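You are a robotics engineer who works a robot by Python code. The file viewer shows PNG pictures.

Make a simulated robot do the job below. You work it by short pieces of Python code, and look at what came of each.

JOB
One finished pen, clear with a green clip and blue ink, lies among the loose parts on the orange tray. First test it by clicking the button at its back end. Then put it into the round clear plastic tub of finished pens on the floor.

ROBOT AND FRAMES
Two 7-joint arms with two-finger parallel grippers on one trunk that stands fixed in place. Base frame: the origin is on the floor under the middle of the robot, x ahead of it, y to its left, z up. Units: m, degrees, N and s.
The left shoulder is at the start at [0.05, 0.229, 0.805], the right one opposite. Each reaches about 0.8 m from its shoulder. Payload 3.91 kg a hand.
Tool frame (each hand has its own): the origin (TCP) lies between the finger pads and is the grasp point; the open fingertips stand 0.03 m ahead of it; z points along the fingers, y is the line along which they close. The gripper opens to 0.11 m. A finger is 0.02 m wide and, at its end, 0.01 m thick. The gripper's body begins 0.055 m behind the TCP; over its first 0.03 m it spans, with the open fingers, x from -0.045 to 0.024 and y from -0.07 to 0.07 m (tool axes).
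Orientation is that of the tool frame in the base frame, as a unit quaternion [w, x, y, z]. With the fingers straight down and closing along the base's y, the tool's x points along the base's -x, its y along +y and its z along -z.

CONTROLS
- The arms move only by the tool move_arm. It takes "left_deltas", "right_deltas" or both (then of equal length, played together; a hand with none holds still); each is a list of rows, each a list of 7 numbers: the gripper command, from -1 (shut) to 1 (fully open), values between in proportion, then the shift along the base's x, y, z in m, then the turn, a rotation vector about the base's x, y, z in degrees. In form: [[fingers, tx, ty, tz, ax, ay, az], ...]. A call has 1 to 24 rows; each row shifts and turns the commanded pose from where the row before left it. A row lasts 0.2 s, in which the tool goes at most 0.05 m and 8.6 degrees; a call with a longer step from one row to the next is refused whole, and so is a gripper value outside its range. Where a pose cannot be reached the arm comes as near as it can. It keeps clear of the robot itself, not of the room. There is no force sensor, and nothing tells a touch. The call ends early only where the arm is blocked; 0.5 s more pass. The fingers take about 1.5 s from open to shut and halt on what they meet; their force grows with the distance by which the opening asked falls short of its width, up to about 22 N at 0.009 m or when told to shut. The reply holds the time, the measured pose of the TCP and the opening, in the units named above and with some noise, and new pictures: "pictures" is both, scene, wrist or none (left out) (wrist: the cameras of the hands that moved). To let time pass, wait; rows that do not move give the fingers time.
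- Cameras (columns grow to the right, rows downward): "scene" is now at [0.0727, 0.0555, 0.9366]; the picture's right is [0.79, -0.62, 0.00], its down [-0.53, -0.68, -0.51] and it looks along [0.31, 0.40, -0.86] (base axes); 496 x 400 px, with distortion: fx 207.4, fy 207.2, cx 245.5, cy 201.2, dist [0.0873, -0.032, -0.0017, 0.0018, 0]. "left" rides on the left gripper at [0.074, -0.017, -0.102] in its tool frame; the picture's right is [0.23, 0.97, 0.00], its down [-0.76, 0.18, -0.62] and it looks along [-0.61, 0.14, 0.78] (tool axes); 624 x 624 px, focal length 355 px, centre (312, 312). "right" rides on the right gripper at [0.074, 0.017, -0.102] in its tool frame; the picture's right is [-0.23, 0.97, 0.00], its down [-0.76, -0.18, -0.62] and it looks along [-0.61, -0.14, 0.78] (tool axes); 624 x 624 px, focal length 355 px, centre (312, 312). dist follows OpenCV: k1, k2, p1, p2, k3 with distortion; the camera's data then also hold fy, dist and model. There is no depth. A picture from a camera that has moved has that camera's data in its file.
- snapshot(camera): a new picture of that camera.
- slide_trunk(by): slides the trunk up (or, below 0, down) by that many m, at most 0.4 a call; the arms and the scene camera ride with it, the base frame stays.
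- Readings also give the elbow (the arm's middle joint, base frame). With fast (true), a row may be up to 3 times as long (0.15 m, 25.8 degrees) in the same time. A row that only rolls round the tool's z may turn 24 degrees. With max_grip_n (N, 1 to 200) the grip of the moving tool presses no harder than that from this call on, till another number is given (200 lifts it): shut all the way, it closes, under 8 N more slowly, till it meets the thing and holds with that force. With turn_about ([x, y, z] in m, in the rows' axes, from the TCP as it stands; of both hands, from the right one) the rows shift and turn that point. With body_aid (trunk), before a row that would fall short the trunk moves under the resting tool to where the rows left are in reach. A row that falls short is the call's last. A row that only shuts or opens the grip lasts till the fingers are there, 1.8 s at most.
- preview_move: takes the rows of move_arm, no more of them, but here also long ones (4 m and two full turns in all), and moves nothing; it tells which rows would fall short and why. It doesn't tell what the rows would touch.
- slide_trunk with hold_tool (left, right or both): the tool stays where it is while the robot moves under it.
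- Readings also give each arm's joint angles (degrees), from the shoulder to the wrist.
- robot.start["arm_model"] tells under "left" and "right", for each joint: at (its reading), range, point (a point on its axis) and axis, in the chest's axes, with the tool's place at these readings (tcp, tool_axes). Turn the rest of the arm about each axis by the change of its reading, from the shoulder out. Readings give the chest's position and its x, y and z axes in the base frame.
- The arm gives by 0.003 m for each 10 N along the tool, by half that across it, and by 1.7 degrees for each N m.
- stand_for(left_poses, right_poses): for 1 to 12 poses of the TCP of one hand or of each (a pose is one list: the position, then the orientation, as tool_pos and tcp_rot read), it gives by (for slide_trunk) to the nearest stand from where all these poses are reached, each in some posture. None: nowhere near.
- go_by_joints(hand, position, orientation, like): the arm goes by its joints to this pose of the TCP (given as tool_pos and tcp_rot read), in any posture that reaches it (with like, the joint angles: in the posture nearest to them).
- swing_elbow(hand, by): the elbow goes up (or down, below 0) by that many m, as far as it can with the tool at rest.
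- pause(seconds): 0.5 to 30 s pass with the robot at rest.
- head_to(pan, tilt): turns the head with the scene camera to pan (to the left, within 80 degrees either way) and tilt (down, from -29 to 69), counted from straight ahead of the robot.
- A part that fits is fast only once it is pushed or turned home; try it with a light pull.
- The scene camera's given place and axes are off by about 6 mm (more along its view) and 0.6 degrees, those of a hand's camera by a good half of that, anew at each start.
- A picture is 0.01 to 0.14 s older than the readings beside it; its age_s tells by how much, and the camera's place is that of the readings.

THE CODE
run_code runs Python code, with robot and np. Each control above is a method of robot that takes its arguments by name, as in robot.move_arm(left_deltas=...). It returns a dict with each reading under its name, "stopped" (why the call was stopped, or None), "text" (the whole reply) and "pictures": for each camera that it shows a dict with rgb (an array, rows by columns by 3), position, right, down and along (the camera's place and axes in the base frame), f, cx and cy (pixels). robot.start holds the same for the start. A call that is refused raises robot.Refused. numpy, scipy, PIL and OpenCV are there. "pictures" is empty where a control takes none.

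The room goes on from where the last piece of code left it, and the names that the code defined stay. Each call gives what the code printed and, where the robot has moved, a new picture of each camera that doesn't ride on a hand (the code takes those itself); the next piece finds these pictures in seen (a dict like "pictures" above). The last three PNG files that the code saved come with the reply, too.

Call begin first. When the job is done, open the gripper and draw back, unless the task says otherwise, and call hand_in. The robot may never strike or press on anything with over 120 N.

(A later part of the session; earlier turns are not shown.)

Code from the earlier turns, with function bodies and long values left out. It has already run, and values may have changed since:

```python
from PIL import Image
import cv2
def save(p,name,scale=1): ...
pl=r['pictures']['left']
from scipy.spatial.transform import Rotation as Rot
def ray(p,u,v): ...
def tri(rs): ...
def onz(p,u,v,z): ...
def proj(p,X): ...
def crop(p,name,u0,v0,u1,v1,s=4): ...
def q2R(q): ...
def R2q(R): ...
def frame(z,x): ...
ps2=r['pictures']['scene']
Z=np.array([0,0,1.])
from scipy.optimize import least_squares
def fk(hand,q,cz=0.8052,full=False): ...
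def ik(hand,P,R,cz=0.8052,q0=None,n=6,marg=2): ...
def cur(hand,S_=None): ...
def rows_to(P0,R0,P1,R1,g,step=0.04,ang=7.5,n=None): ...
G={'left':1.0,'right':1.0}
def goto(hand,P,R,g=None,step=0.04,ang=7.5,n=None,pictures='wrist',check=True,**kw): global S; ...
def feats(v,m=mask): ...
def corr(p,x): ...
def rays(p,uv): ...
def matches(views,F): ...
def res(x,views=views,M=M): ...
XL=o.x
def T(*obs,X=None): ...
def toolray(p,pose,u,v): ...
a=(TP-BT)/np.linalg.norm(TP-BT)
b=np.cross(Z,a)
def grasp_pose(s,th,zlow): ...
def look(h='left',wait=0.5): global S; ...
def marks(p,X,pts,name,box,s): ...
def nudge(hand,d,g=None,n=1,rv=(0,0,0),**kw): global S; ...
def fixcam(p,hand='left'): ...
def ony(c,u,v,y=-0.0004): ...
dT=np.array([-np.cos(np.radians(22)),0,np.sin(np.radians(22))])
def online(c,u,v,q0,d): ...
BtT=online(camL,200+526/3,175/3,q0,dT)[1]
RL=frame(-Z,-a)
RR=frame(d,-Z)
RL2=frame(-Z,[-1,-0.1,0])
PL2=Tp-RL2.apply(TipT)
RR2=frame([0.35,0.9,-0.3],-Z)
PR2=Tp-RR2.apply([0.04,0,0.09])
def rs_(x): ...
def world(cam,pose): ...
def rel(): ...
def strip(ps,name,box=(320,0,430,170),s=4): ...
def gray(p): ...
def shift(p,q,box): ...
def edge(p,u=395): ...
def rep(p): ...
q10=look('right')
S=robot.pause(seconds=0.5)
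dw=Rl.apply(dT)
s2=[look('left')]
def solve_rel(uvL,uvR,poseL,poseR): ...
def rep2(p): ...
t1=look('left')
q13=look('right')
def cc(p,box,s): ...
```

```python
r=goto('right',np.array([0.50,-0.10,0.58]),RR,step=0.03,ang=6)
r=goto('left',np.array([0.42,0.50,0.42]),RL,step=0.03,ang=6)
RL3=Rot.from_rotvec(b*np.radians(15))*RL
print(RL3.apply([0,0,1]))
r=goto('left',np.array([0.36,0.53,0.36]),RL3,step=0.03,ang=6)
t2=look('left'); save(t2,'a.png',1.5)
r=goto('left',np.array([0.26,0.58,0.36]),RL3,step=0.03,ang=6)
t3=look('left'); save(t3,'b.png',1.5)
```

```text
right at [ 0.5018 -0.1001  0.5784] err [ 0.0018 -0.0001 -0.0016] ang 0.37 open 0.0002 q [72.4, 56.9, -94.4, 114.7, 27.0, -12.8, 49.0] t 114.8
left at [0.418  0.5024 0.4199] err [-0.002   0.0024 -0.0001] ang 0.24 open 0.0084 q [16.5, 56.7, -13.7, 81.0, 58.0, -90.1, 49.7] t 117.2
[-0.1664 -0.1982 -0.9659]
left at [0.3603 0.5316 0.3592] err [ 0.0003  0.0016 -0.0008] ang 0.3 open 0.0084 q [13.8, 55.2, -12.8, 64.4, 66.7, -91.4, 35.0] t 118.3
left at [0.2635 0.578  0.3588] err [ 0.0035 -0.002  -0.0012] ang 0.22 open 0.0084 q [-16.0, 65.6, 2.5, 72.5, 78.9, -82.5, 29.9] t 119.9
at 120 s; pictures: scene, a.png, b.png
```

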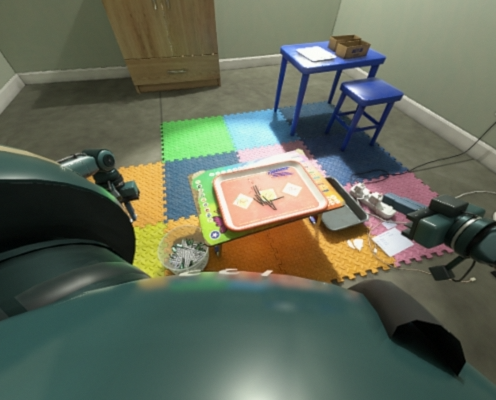

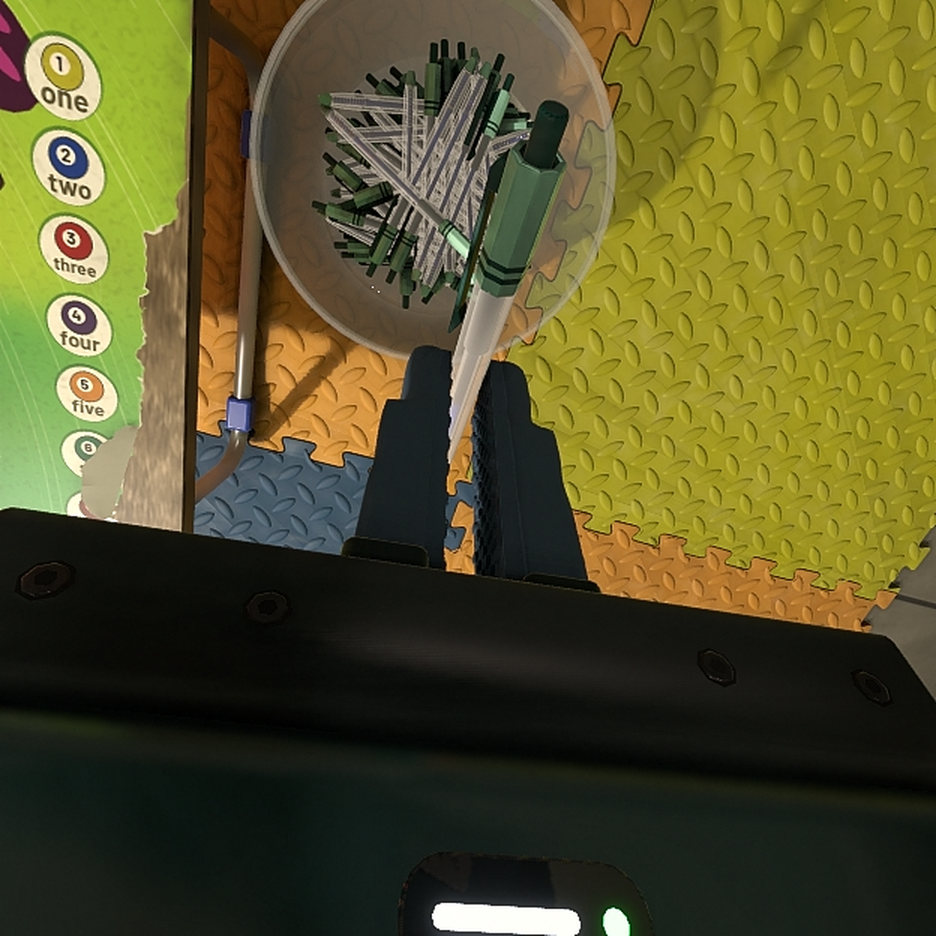

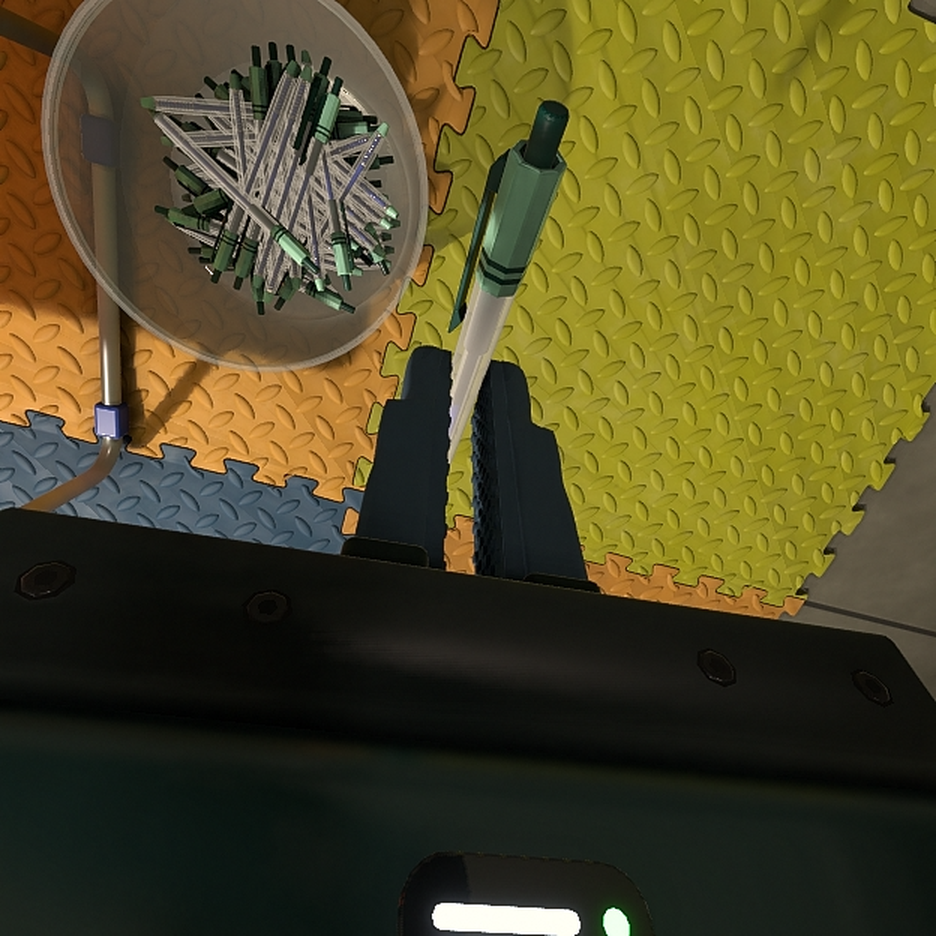

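```python
rim={'pl':(pl,[(484,24),(363,160),(606,160),(484,296),(400,62),(570,62),(400,258),(570,258)]),
't2':(t2,[(250,150),(617,170),(300,295),(400,357),(300,8),(556,8),(585,285)]),
't3':(t3,[(42,130),(429,215),(280,371),(100,290),(70,5),(345,5),(390,305)]),
't1':(t1,[(723,80),(550,275),(690,185),(430,215),(620,260)])}
def rr(x):
    out=[]
    for k,(p,uvs) in rim.items():
        for u,v in uvs:
            X=onz(corr(p,XL),u/1.5,v/1.5,x[2]);out.append(np.linalg.norm(X[:2]-x[:2])-x[3])
    return np.array(out)
o=least_squares(rr,[0.32,0.47,0.1,0.11],loss='soft_l1',f_scale=0.002);TUB=o.x;print(TUB,o.fun.round(3))
print('top pen tip',T((t2,322,99),(t3,142,101)))
print('top pen band',T((t2,448,229),(t3,279,234),(pl,503,184)))
print('other pen',T((t2,493,124),(t3,323,132)))
print('leg clamp',T((t2,238,413),(t3,108,420),(pl,489,371)))
F2=[feats(v,None) for v in (t2,t3)]
ms=[m for m,n in cv2.BFMatcher().knnMatch(F2[0][1],F2[1][1],k=2) if m.distance<0.75*n.distance]
pts=[]
for m in ms:
    X,e=tri([ray(corr(t2,XL),*F2[0][0][m.queryIdx].pt),ray(corr(t3,XL),*F2[1][0][m.trainIdx].pt)]) if np.linalg.norm(np.subtract(F2[0][0][m.queryIdx].pt,F2[1][0][m.trainIdx].pt))>20 else (None,[1])
    if e[0]<0.002: pts.append(X)
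pts=np.array(pts);rad=np.linalg.norm(pts[:,:2]-TUB[:2],axis=1)
print('heap',(rad<0.08).sum(),np.percentile(pts[rad<0.08,2],[5,25,50,75,90,98]),'floor',np.median(pts[rad>0.13,2]))
for p,uv in ((t2,(208,5)),(t2,(193,530)),(pl,(300,180)),(pl,(575,510)),(pl,(275,178)),(t1,(432,5)),(t1,(352,520))):
    print(onz(corr(p,XL),uv[0]/1.5,uv[1]/1.5,0.243))
```

```text
[0.3291 0.4681 0.1344 0.1019] [-0.001  0.001 -0.    -0.     0.001 -0.001 -0.     0.002 -0.001 -0.
  0.001 -0.    -0.003 -0.003  0.003 -0.001  0.001 -0.002  0.     0.003
  0.002 -0.004 -0.    -0.002 -0.     0.002  0.003]
top pen tip (array([0.3664, 0.3918, 0.0758]), [0.0019, 0.0019])
top pen band (array([0.335 , 0.4909, 0.0914]), [0.0028, 0.0017, 0.0029])
other pen (array([0.279 , 0.4532, 0.0744]), [0.0005, 0.0005])
leg clamp (array([0.5614, 0.5349, 0.0259]), [0.0013, 0.0013, 0.0014])
heap 11 [0.0657 0.067  0.0687 0.0777 0.0807 0.0844] floor 0.010034812802566722
[0.3752 0.3952 0.243 ]
[0.5091 0.55   0.243 ]
[0.3386 0.34   0.243 ]
[0.5852 0.6238 0.243 ]
[0.3411 0.3237 0.243 ]
[0.3722 0.3877 0.243 ]
[0.5811 0.624  0.243 ]
at 120 s; pictures: none, as the robot has not moved
```

```python
t=np.radians(22); Rd=frame(np.sin(t)*a-np.cos(t)*Z,-a)
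Rd=Rot.from_rotvec(-a*np.radians(6))*Rd
print(Rd.apply([0,0,1])@b,Rd.apply(dT))
MidT=BtT+0.075*dT
def drop_pose(zc,off=0.012): return np.array([TUB[0],TUB[1],zc])+off*b-Rd.apply(MidT)
print(drop_pose(0.10),ik('left',drop_pose(0.10),Rd,0.78,S['left_joint angles'],n=1))
r=goto('left',drop_pose(0.30,0.03),Rd,step=0.03,ang=6)
t4=look('left')
r=goto('left',drop_pose(0.21,0.03),Rd,step=0.02,ang=6)
t5=look('left'); save(t5,'a.png',1.5)
print(robot.preview_move(left_deltas=rows_to(*cur('left'),drop_pose(0.09),Rd,-1))['text'])
ps=robot.snapshot(camera='scene')['pictures']['scene'];crop(ps,'s.png',100,150,300,290,5)
```

```text
-0.09691710348444584 [ 0.6431  0.7658 -0.    ]
[0.31   0.4689 0.1261] (np.float64(7.062129602235927e-08), array([ -7.1455,  28.1322,  -8.4266,  57.0569,  17.0158, -30.8257,
        54.146 ]))
left at [0.2924 0.4788 0.3263] err [-0.0038 -0.0017  0.0002] ang 0.28 open 0.0084 q [-35.0, 50.1, 6.9, 107.8, 27.3, -57.0, 69.6] t 122.2
left at [0.2951 0.481  0.2373] err [-0.0011  0.0005  0.0012] ang 0.31 open 0.0084 q [-23.9, 43.0, -4.3, 89.5, 21.9, -46.4, 66.0] t 124.2
every row is in reach
at 125 s; pictures: scene, a.png, s.png
```

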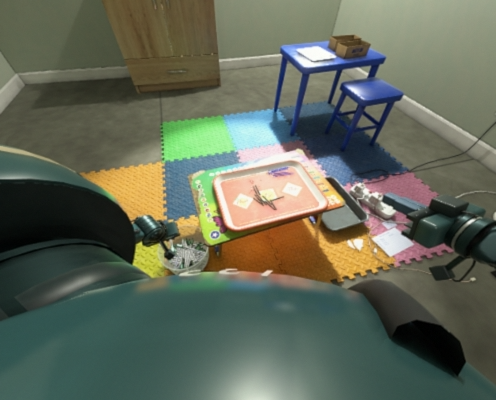

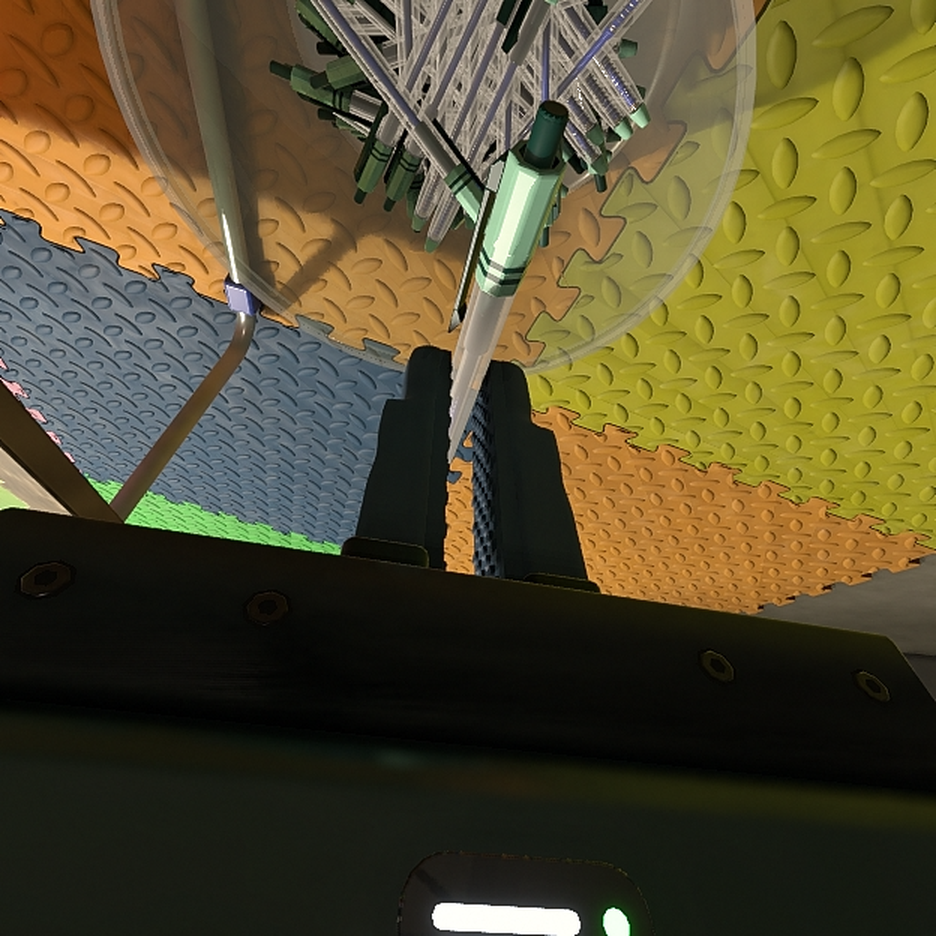

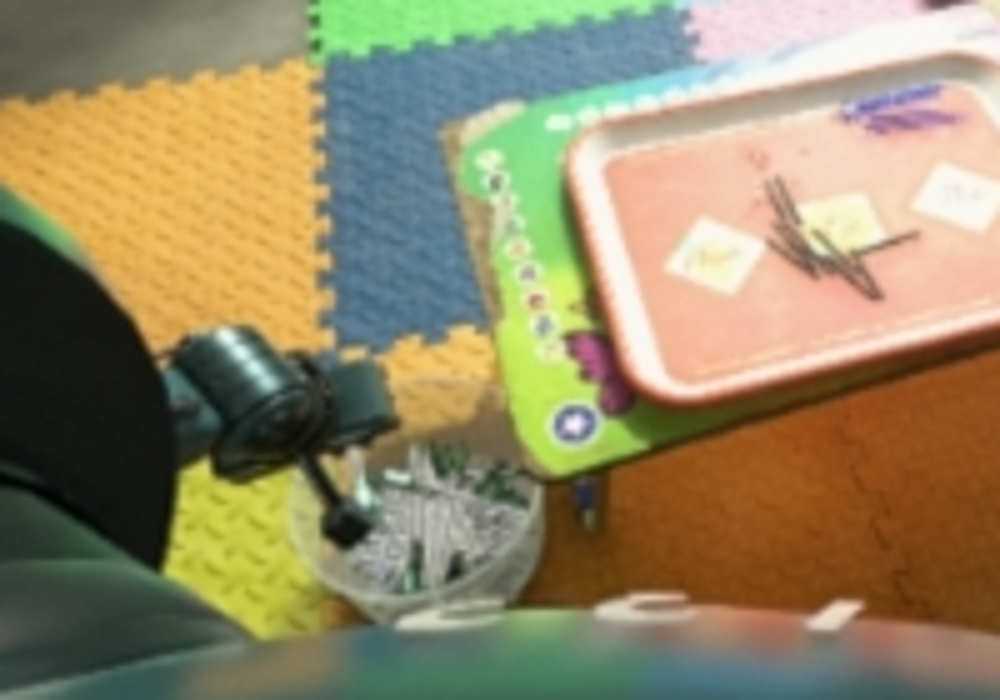

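```python
r=goto('left',drop_pose(0.14,0.010),Rd,step=0.015,ang=6)
t6=look('left'); save(t6,'a.png',1.5)
ang=np.linspace(0,2*np.pi,72)
marks(t6,XL,[[TUB[0]+TUB[3]*np.cos(x),TUB[1]+TUB[3]*np.sin(x),TUB[2]] for x in ang if (np.array([TUB[0]+TUB[3]*np.cos(x),TUB[1]+TUB[3]*np.sin(x),TUB[2]])-t6['position'])@t6['along']>0.03],'b.png',(0,0,624,420),2)
print('band',T((t2,448,229),(t3,279,234),(t5,459,179)))
```

```text
left at [0.3155 0.4676 0.1649] err [ 0.0039 -0.     -0.0012] ang 0.24 open 0.0084 q [-11.4, 34.0, -10.9, 69.7, 17.5, -38.0, 61.8] t 126.1
band (array([0.3337, 0.4918, 0.0889]), [0.0019, 0.002, 0.0009])
at 127 s; pictures: scene, a.png, b.png
```

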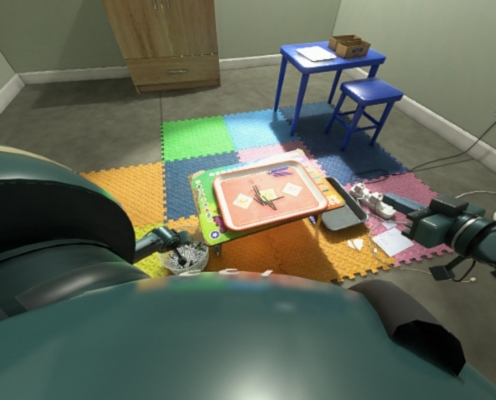

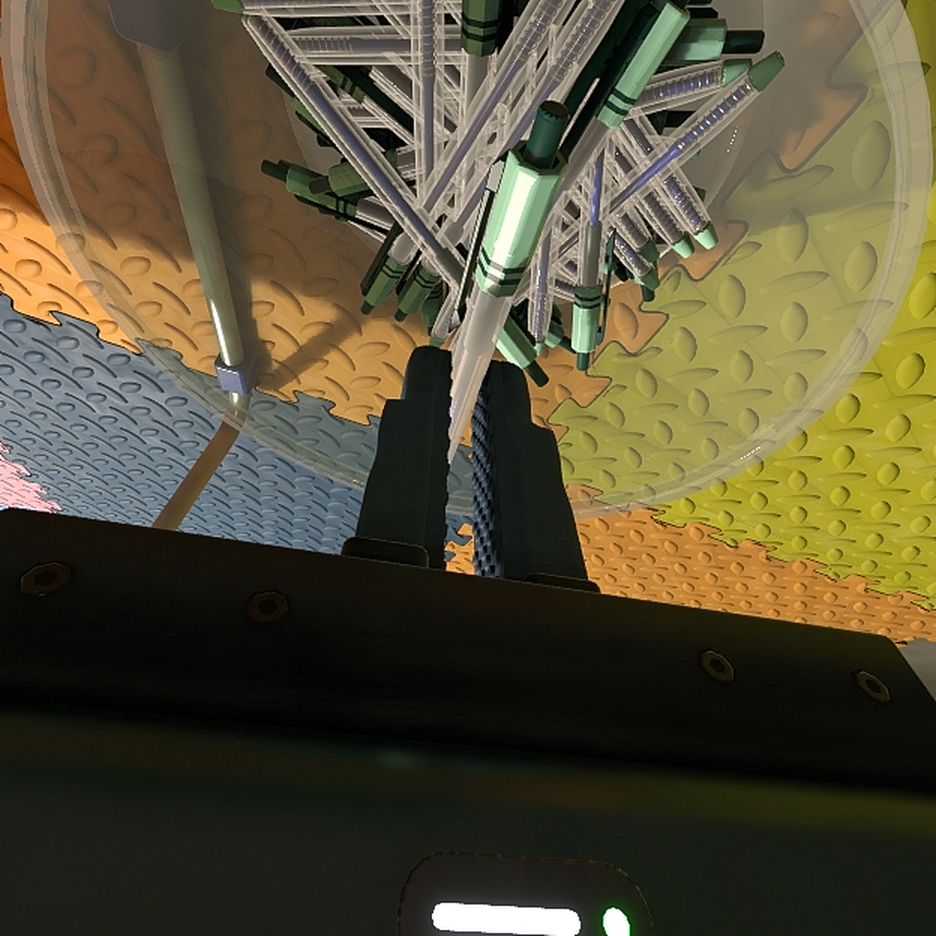

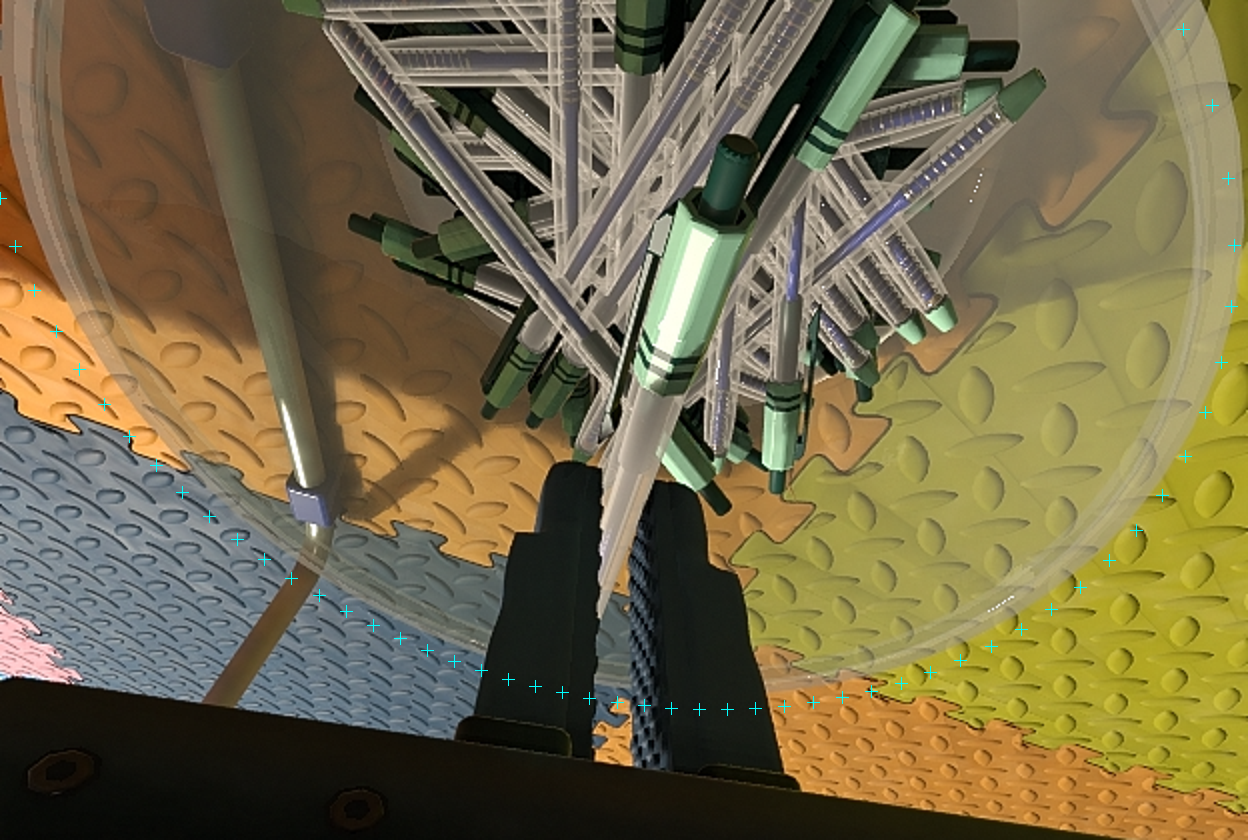

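```python
r=goto('left',drop_pose(0.11,0.010)-0.003*a,Rd,step=0.01,ang=6)
t7=look('left'); save(t7,'a.png',1.5)
print('top pen button',T((t3,323,288),(t6,542,382)))
print('pen r band',T((t3,323,132),(t6,617,107),(t2,493,124)))
print('pen r2 band',T((t3,340,243),(t6,587,298)))
```

```text
left at [0.309  0.4654 0.1369] err [-0.0006  0.0001  0.0008] ang 0.66 open 0.0084 q [-8.9, 31.0, -12.2, 61.6, 15.8, -32.0, 60.5] t 127.5
top pen button (array([0.328 , 0.5306, 0.0884]), [0.0003, 0.0003])
pen r band (array([0.2789, 0.4526, 0.0711]), [0.0006, 0.0002, 0.0007])
pen r2 band (array([0.3053, 0.5114, 0.0695]), [0.0004, 0.0004])
at 128 s; pictures: scene, a.png
```

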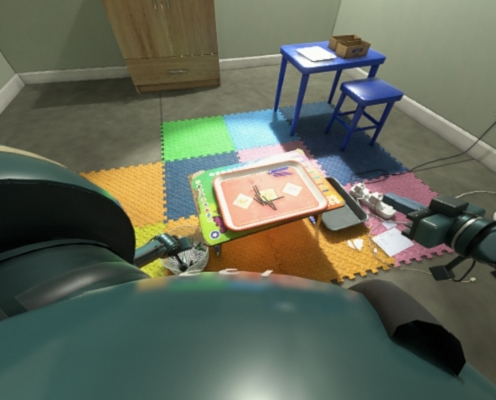

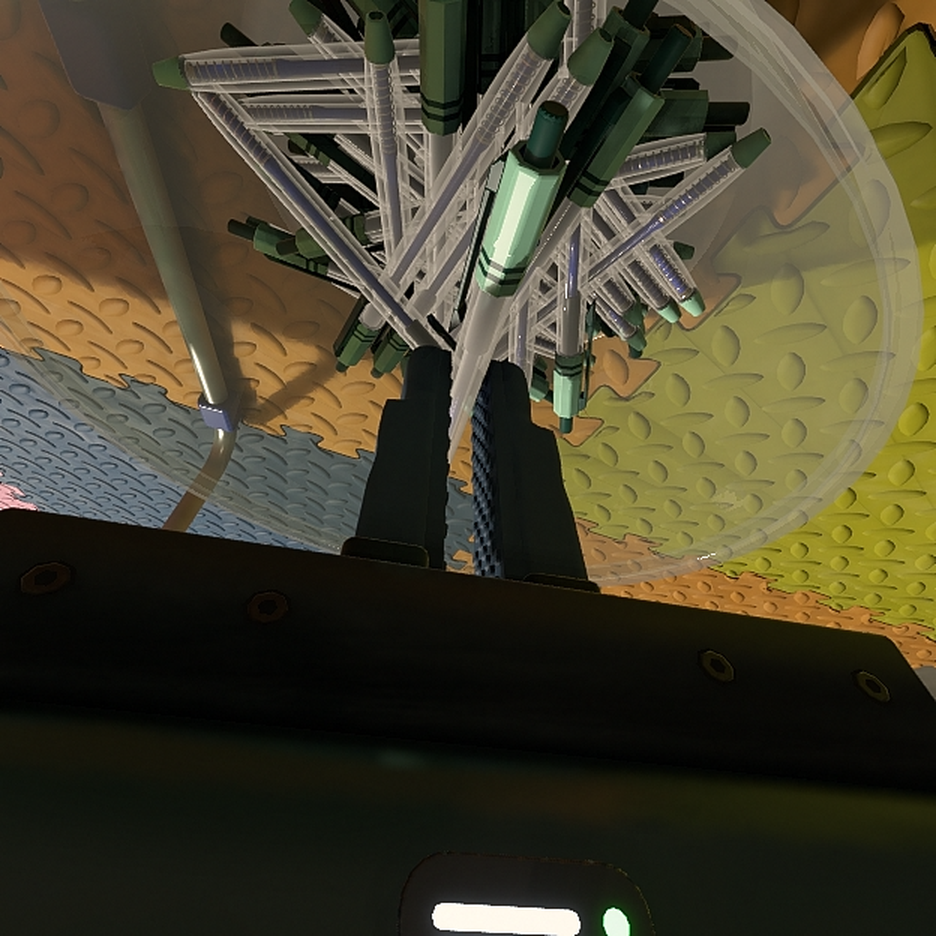

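```python
nudge('left',[0,0,-0.0135],n=4)
t8=look('left'); print('pen slip',shift(t7,t8,(335,110,360,190)))
rows=[[g,0,0,0,0,0,0] for g in (-0.9,-0.85,-0.8,-0.75,-0.7,-0.62,-0.55,-0.55)]
S=robot.move_arm(left_deltas=rows,pictures='none');G['left']=-0.55
t9=look('left',1.0); print(S['left_opening'])
crop(t8,'a.png',150,0,500,380,2.5);crop(t9,'b.png',150,0,500,380,2.5)
```

```text
left [0.3069, 0.4657, 0.1228] [0.199, -0.42, 0.885, 0.035] 0.0084 129.1
pen slip [1.2901 0.296 ]
0.0246
at 133 s; pictures: scene, a.png, b.png
```

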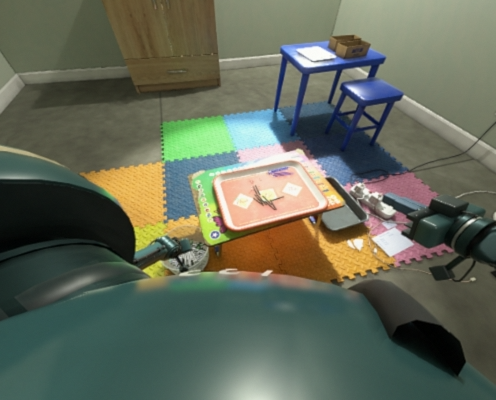

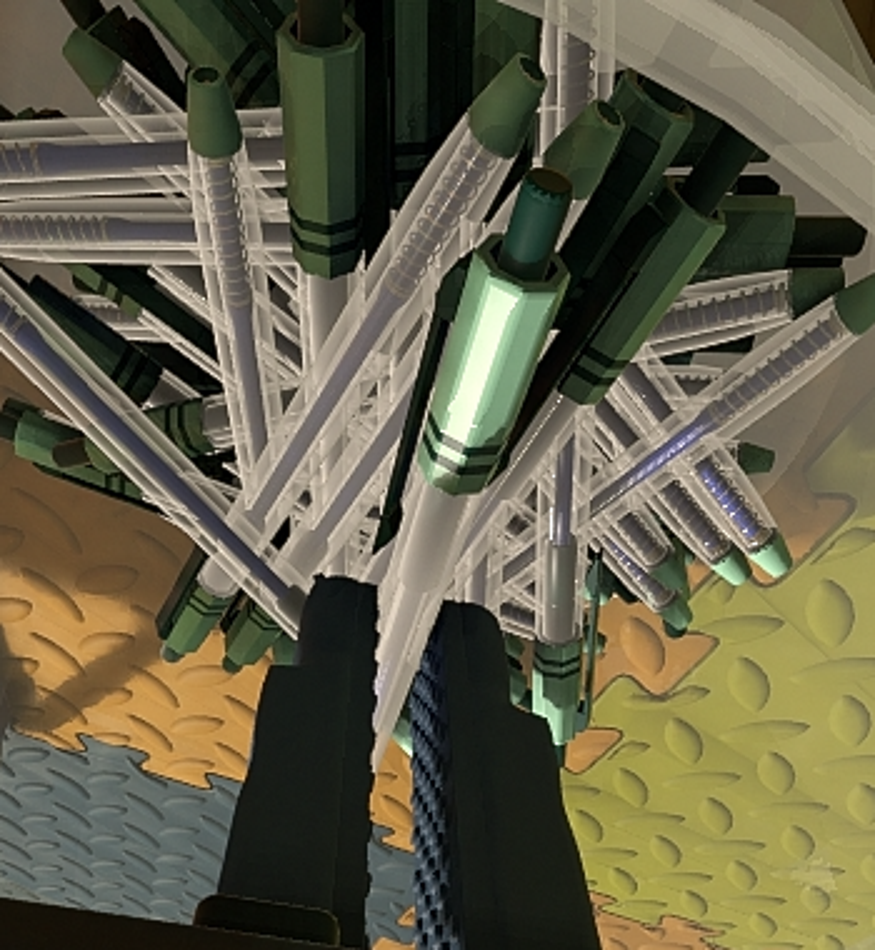

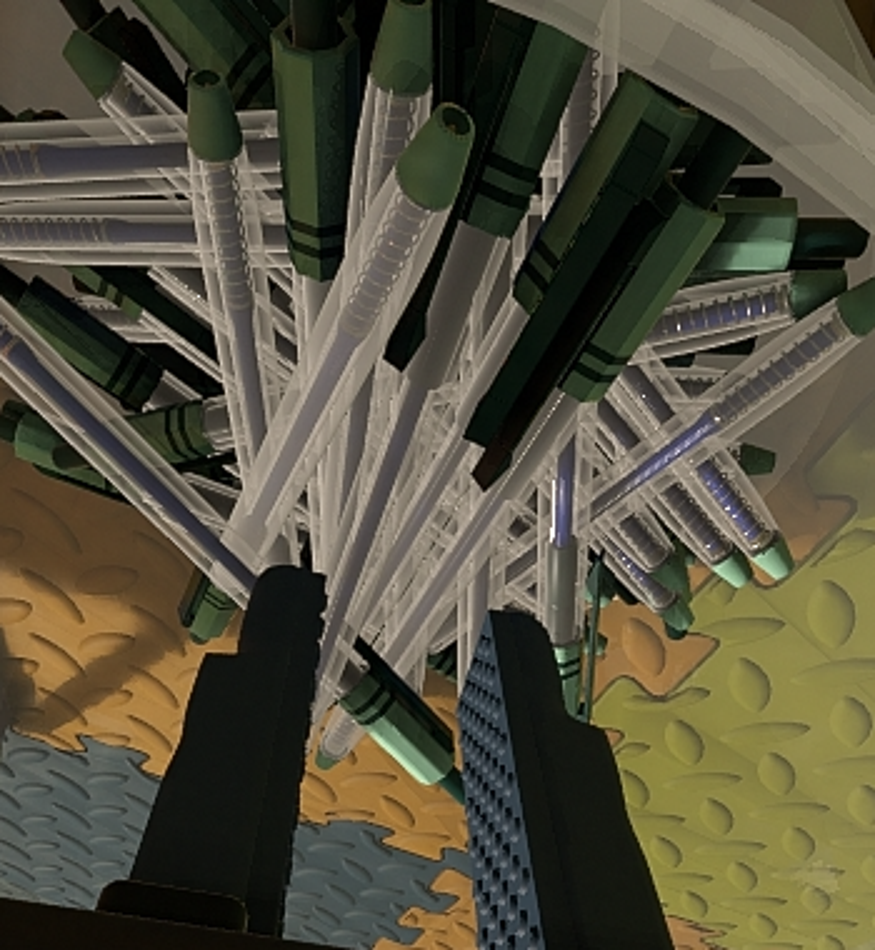

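```python
nudge('left',np.array([0,0,0.06])+0.004*b,n=5)
t10=look('left'); save(t10,'c.png',1.5)
r=goto('left',drop_pose(0.32,0.035),Rd,step=0.025)
r=goto('left',np.array([0.36,0.53,0.36]),RL3,g=1,step=0.03,ang=6)
t11=look('left',2.0)
Image.fromarray(np.hstack([cc(t2,(160,0,420,250),3),cc(t11,(160,0,420,250),3)])).save('a.png')
```

```text
left [0.303, 0.4674, 0.1846] [0.199, -0.42, 0.885, 0.035] 0.0246 134.1
left at [0.2938 0.4817 0.346 ] err [ 0.0014 -0.002  -0.0001] ang 0.38 open 0.0246 q [-37.6, 52.5, 10.3, 110.4, 30.7, -58.3, 69.6] t 136.5
left at [0.3603 0.5318 0.3592] err [ 0.0003  0.0018 -0.0008] ang 0.45 open 0.1098 q [14.5, 55.5, -14.0, 63.8, 67.2, -91.3, 35.2] t 138.4
at 140 s; pictures: scene, c.png, a.png
```

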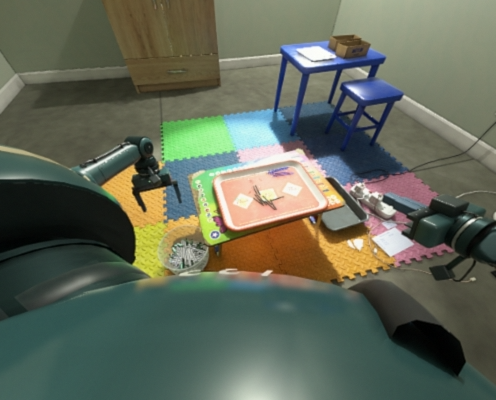

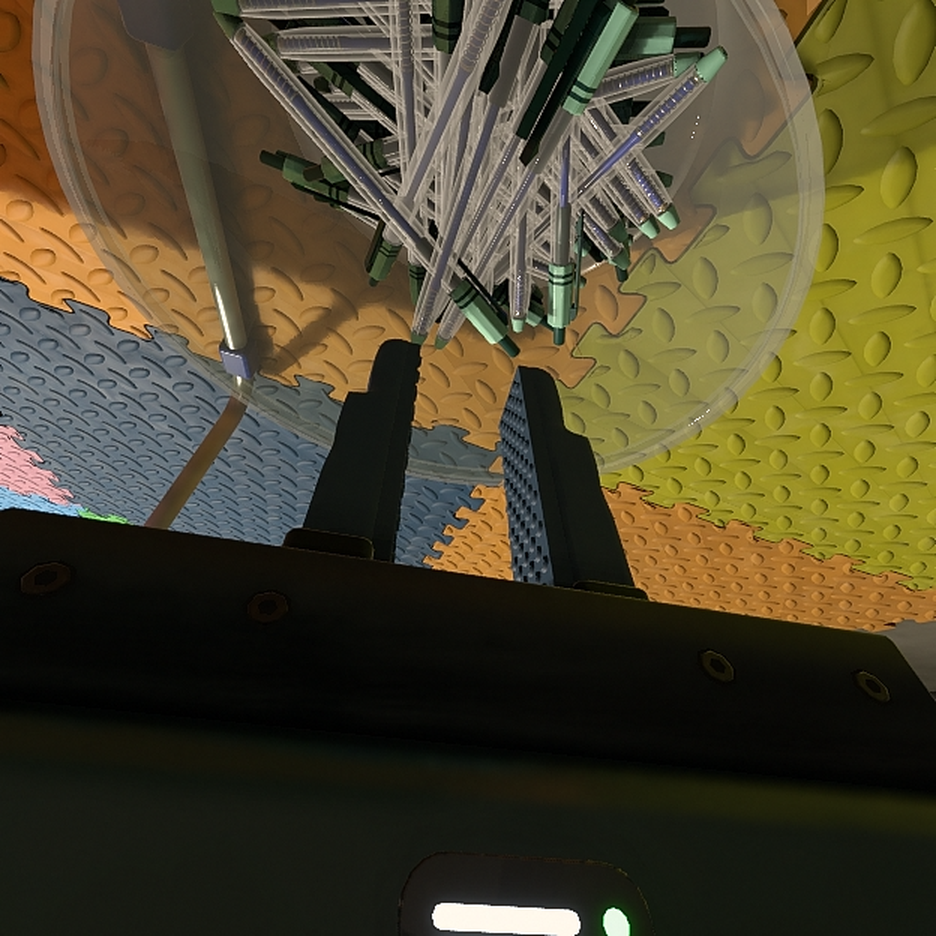

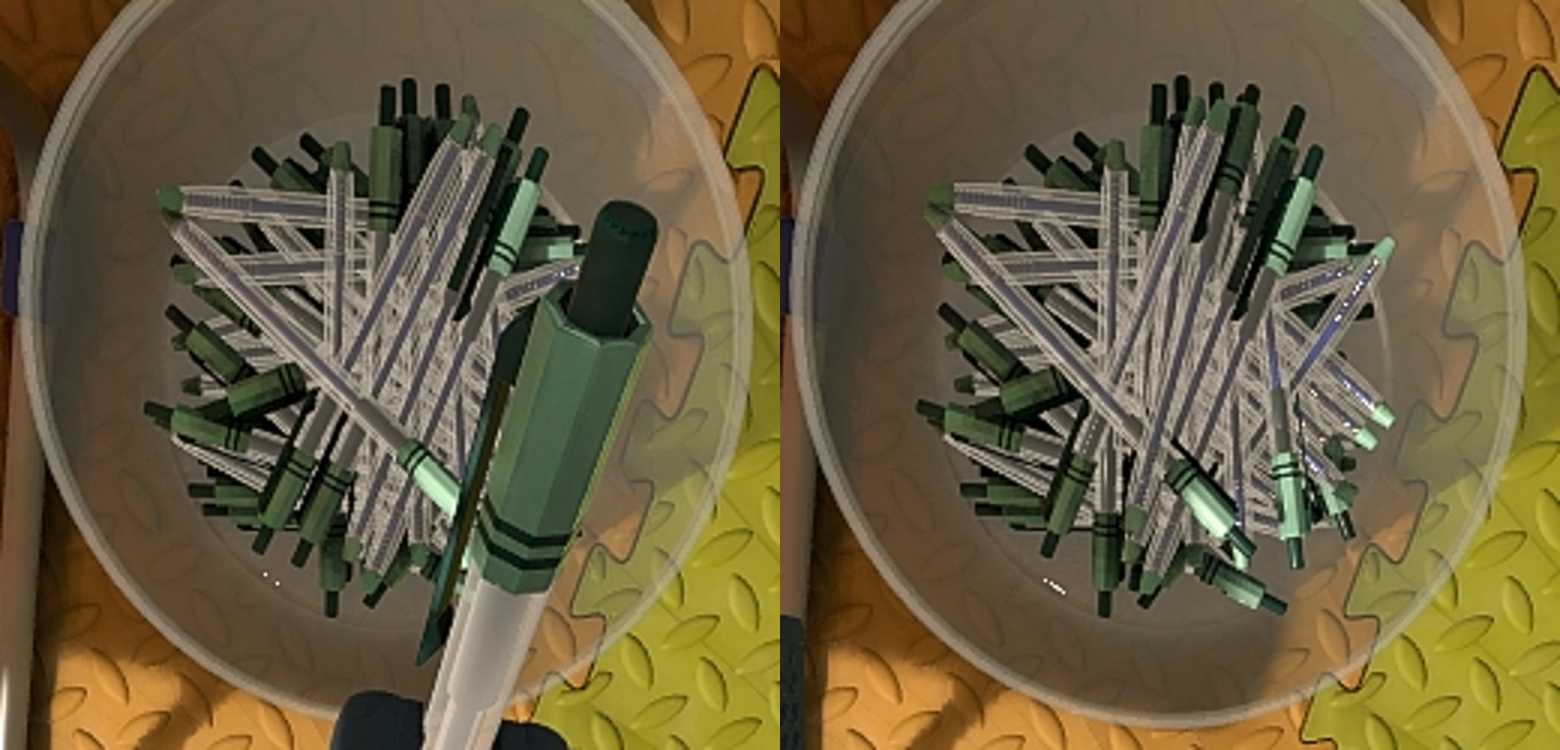

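```python
S=robot.move_arm(right_deltas=[[1,0,0,0,0,0,0]],pictures='none');G['right']=1
r=goto('left',np.array(robot.start['left_tool_pos']),q2R(robot.start['left_tcp_rot']),step=0.03,ang=6)
t12=look('left',2.0); print(S['right_opening'])
Image.fromarray(np.hstack([cc(pl,(100,0,420,390),2),cc(t12,(100,0,420,390),2)])).save('a.png')
ps=robot.snapshot(camera='scene')['pictures']['scene']
Image.fromarray(np.vstack([cc(ps2,(150,145,360,280),4),cc(ps,(150,140,360,275),4)])).save('s.png')
```

```text
left at [0.3138 0.4472 0.5452] err [-0.0016  0.0002 -0.0006] ang 0.26 open 0.1098 q [-26.7, 71.8, 29.0, 118.8, 76.2, -98.6, 19.1] t 144.1
0.1098
at 146 s; pictures: scene, a.png, s.png
```

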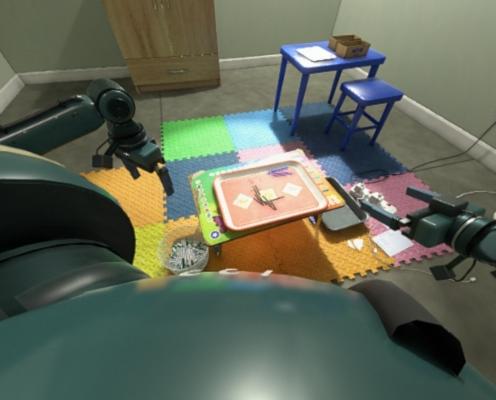

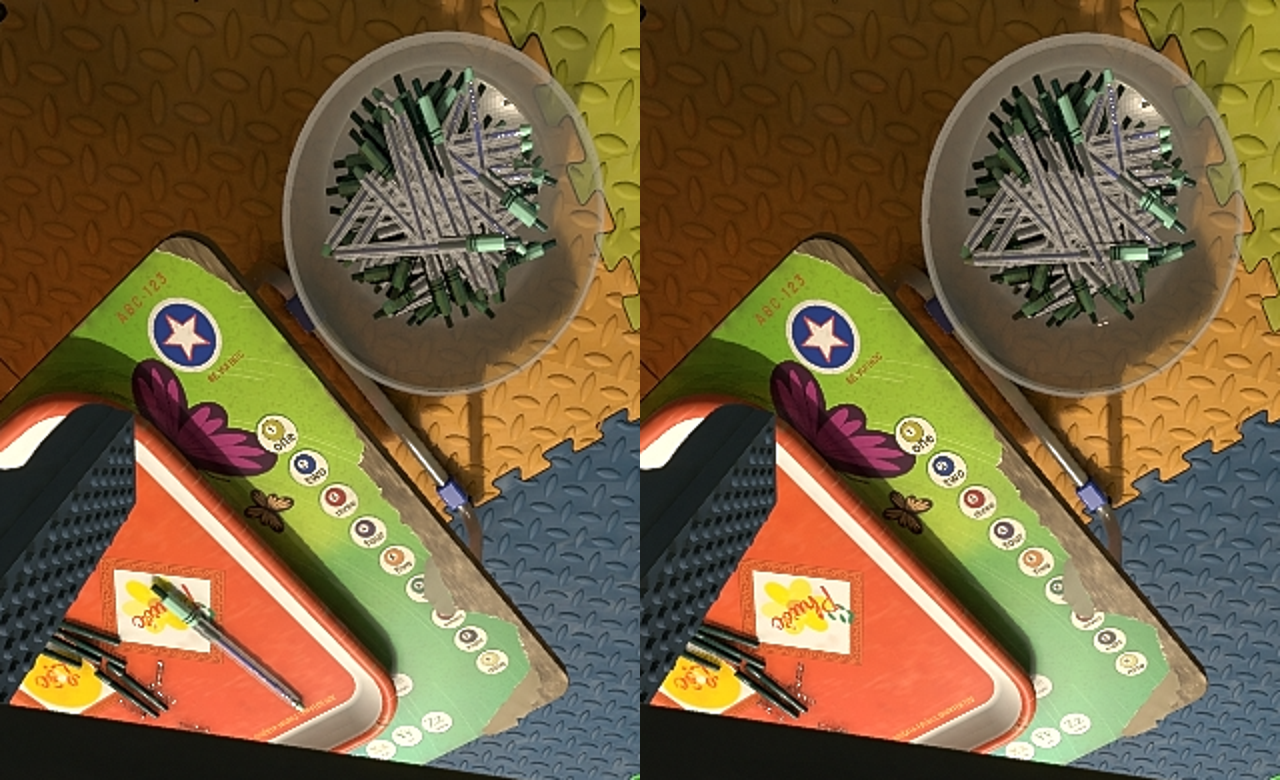

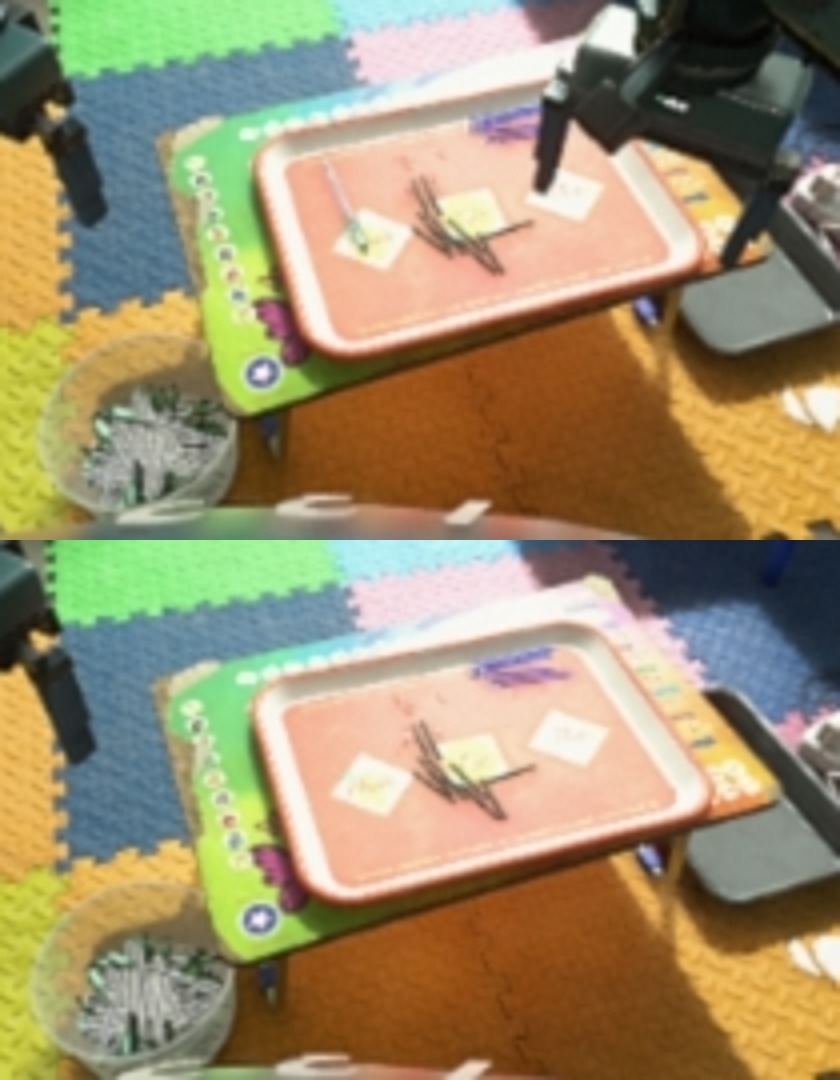

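Request:
hand_in()

```text
Handed in.
```

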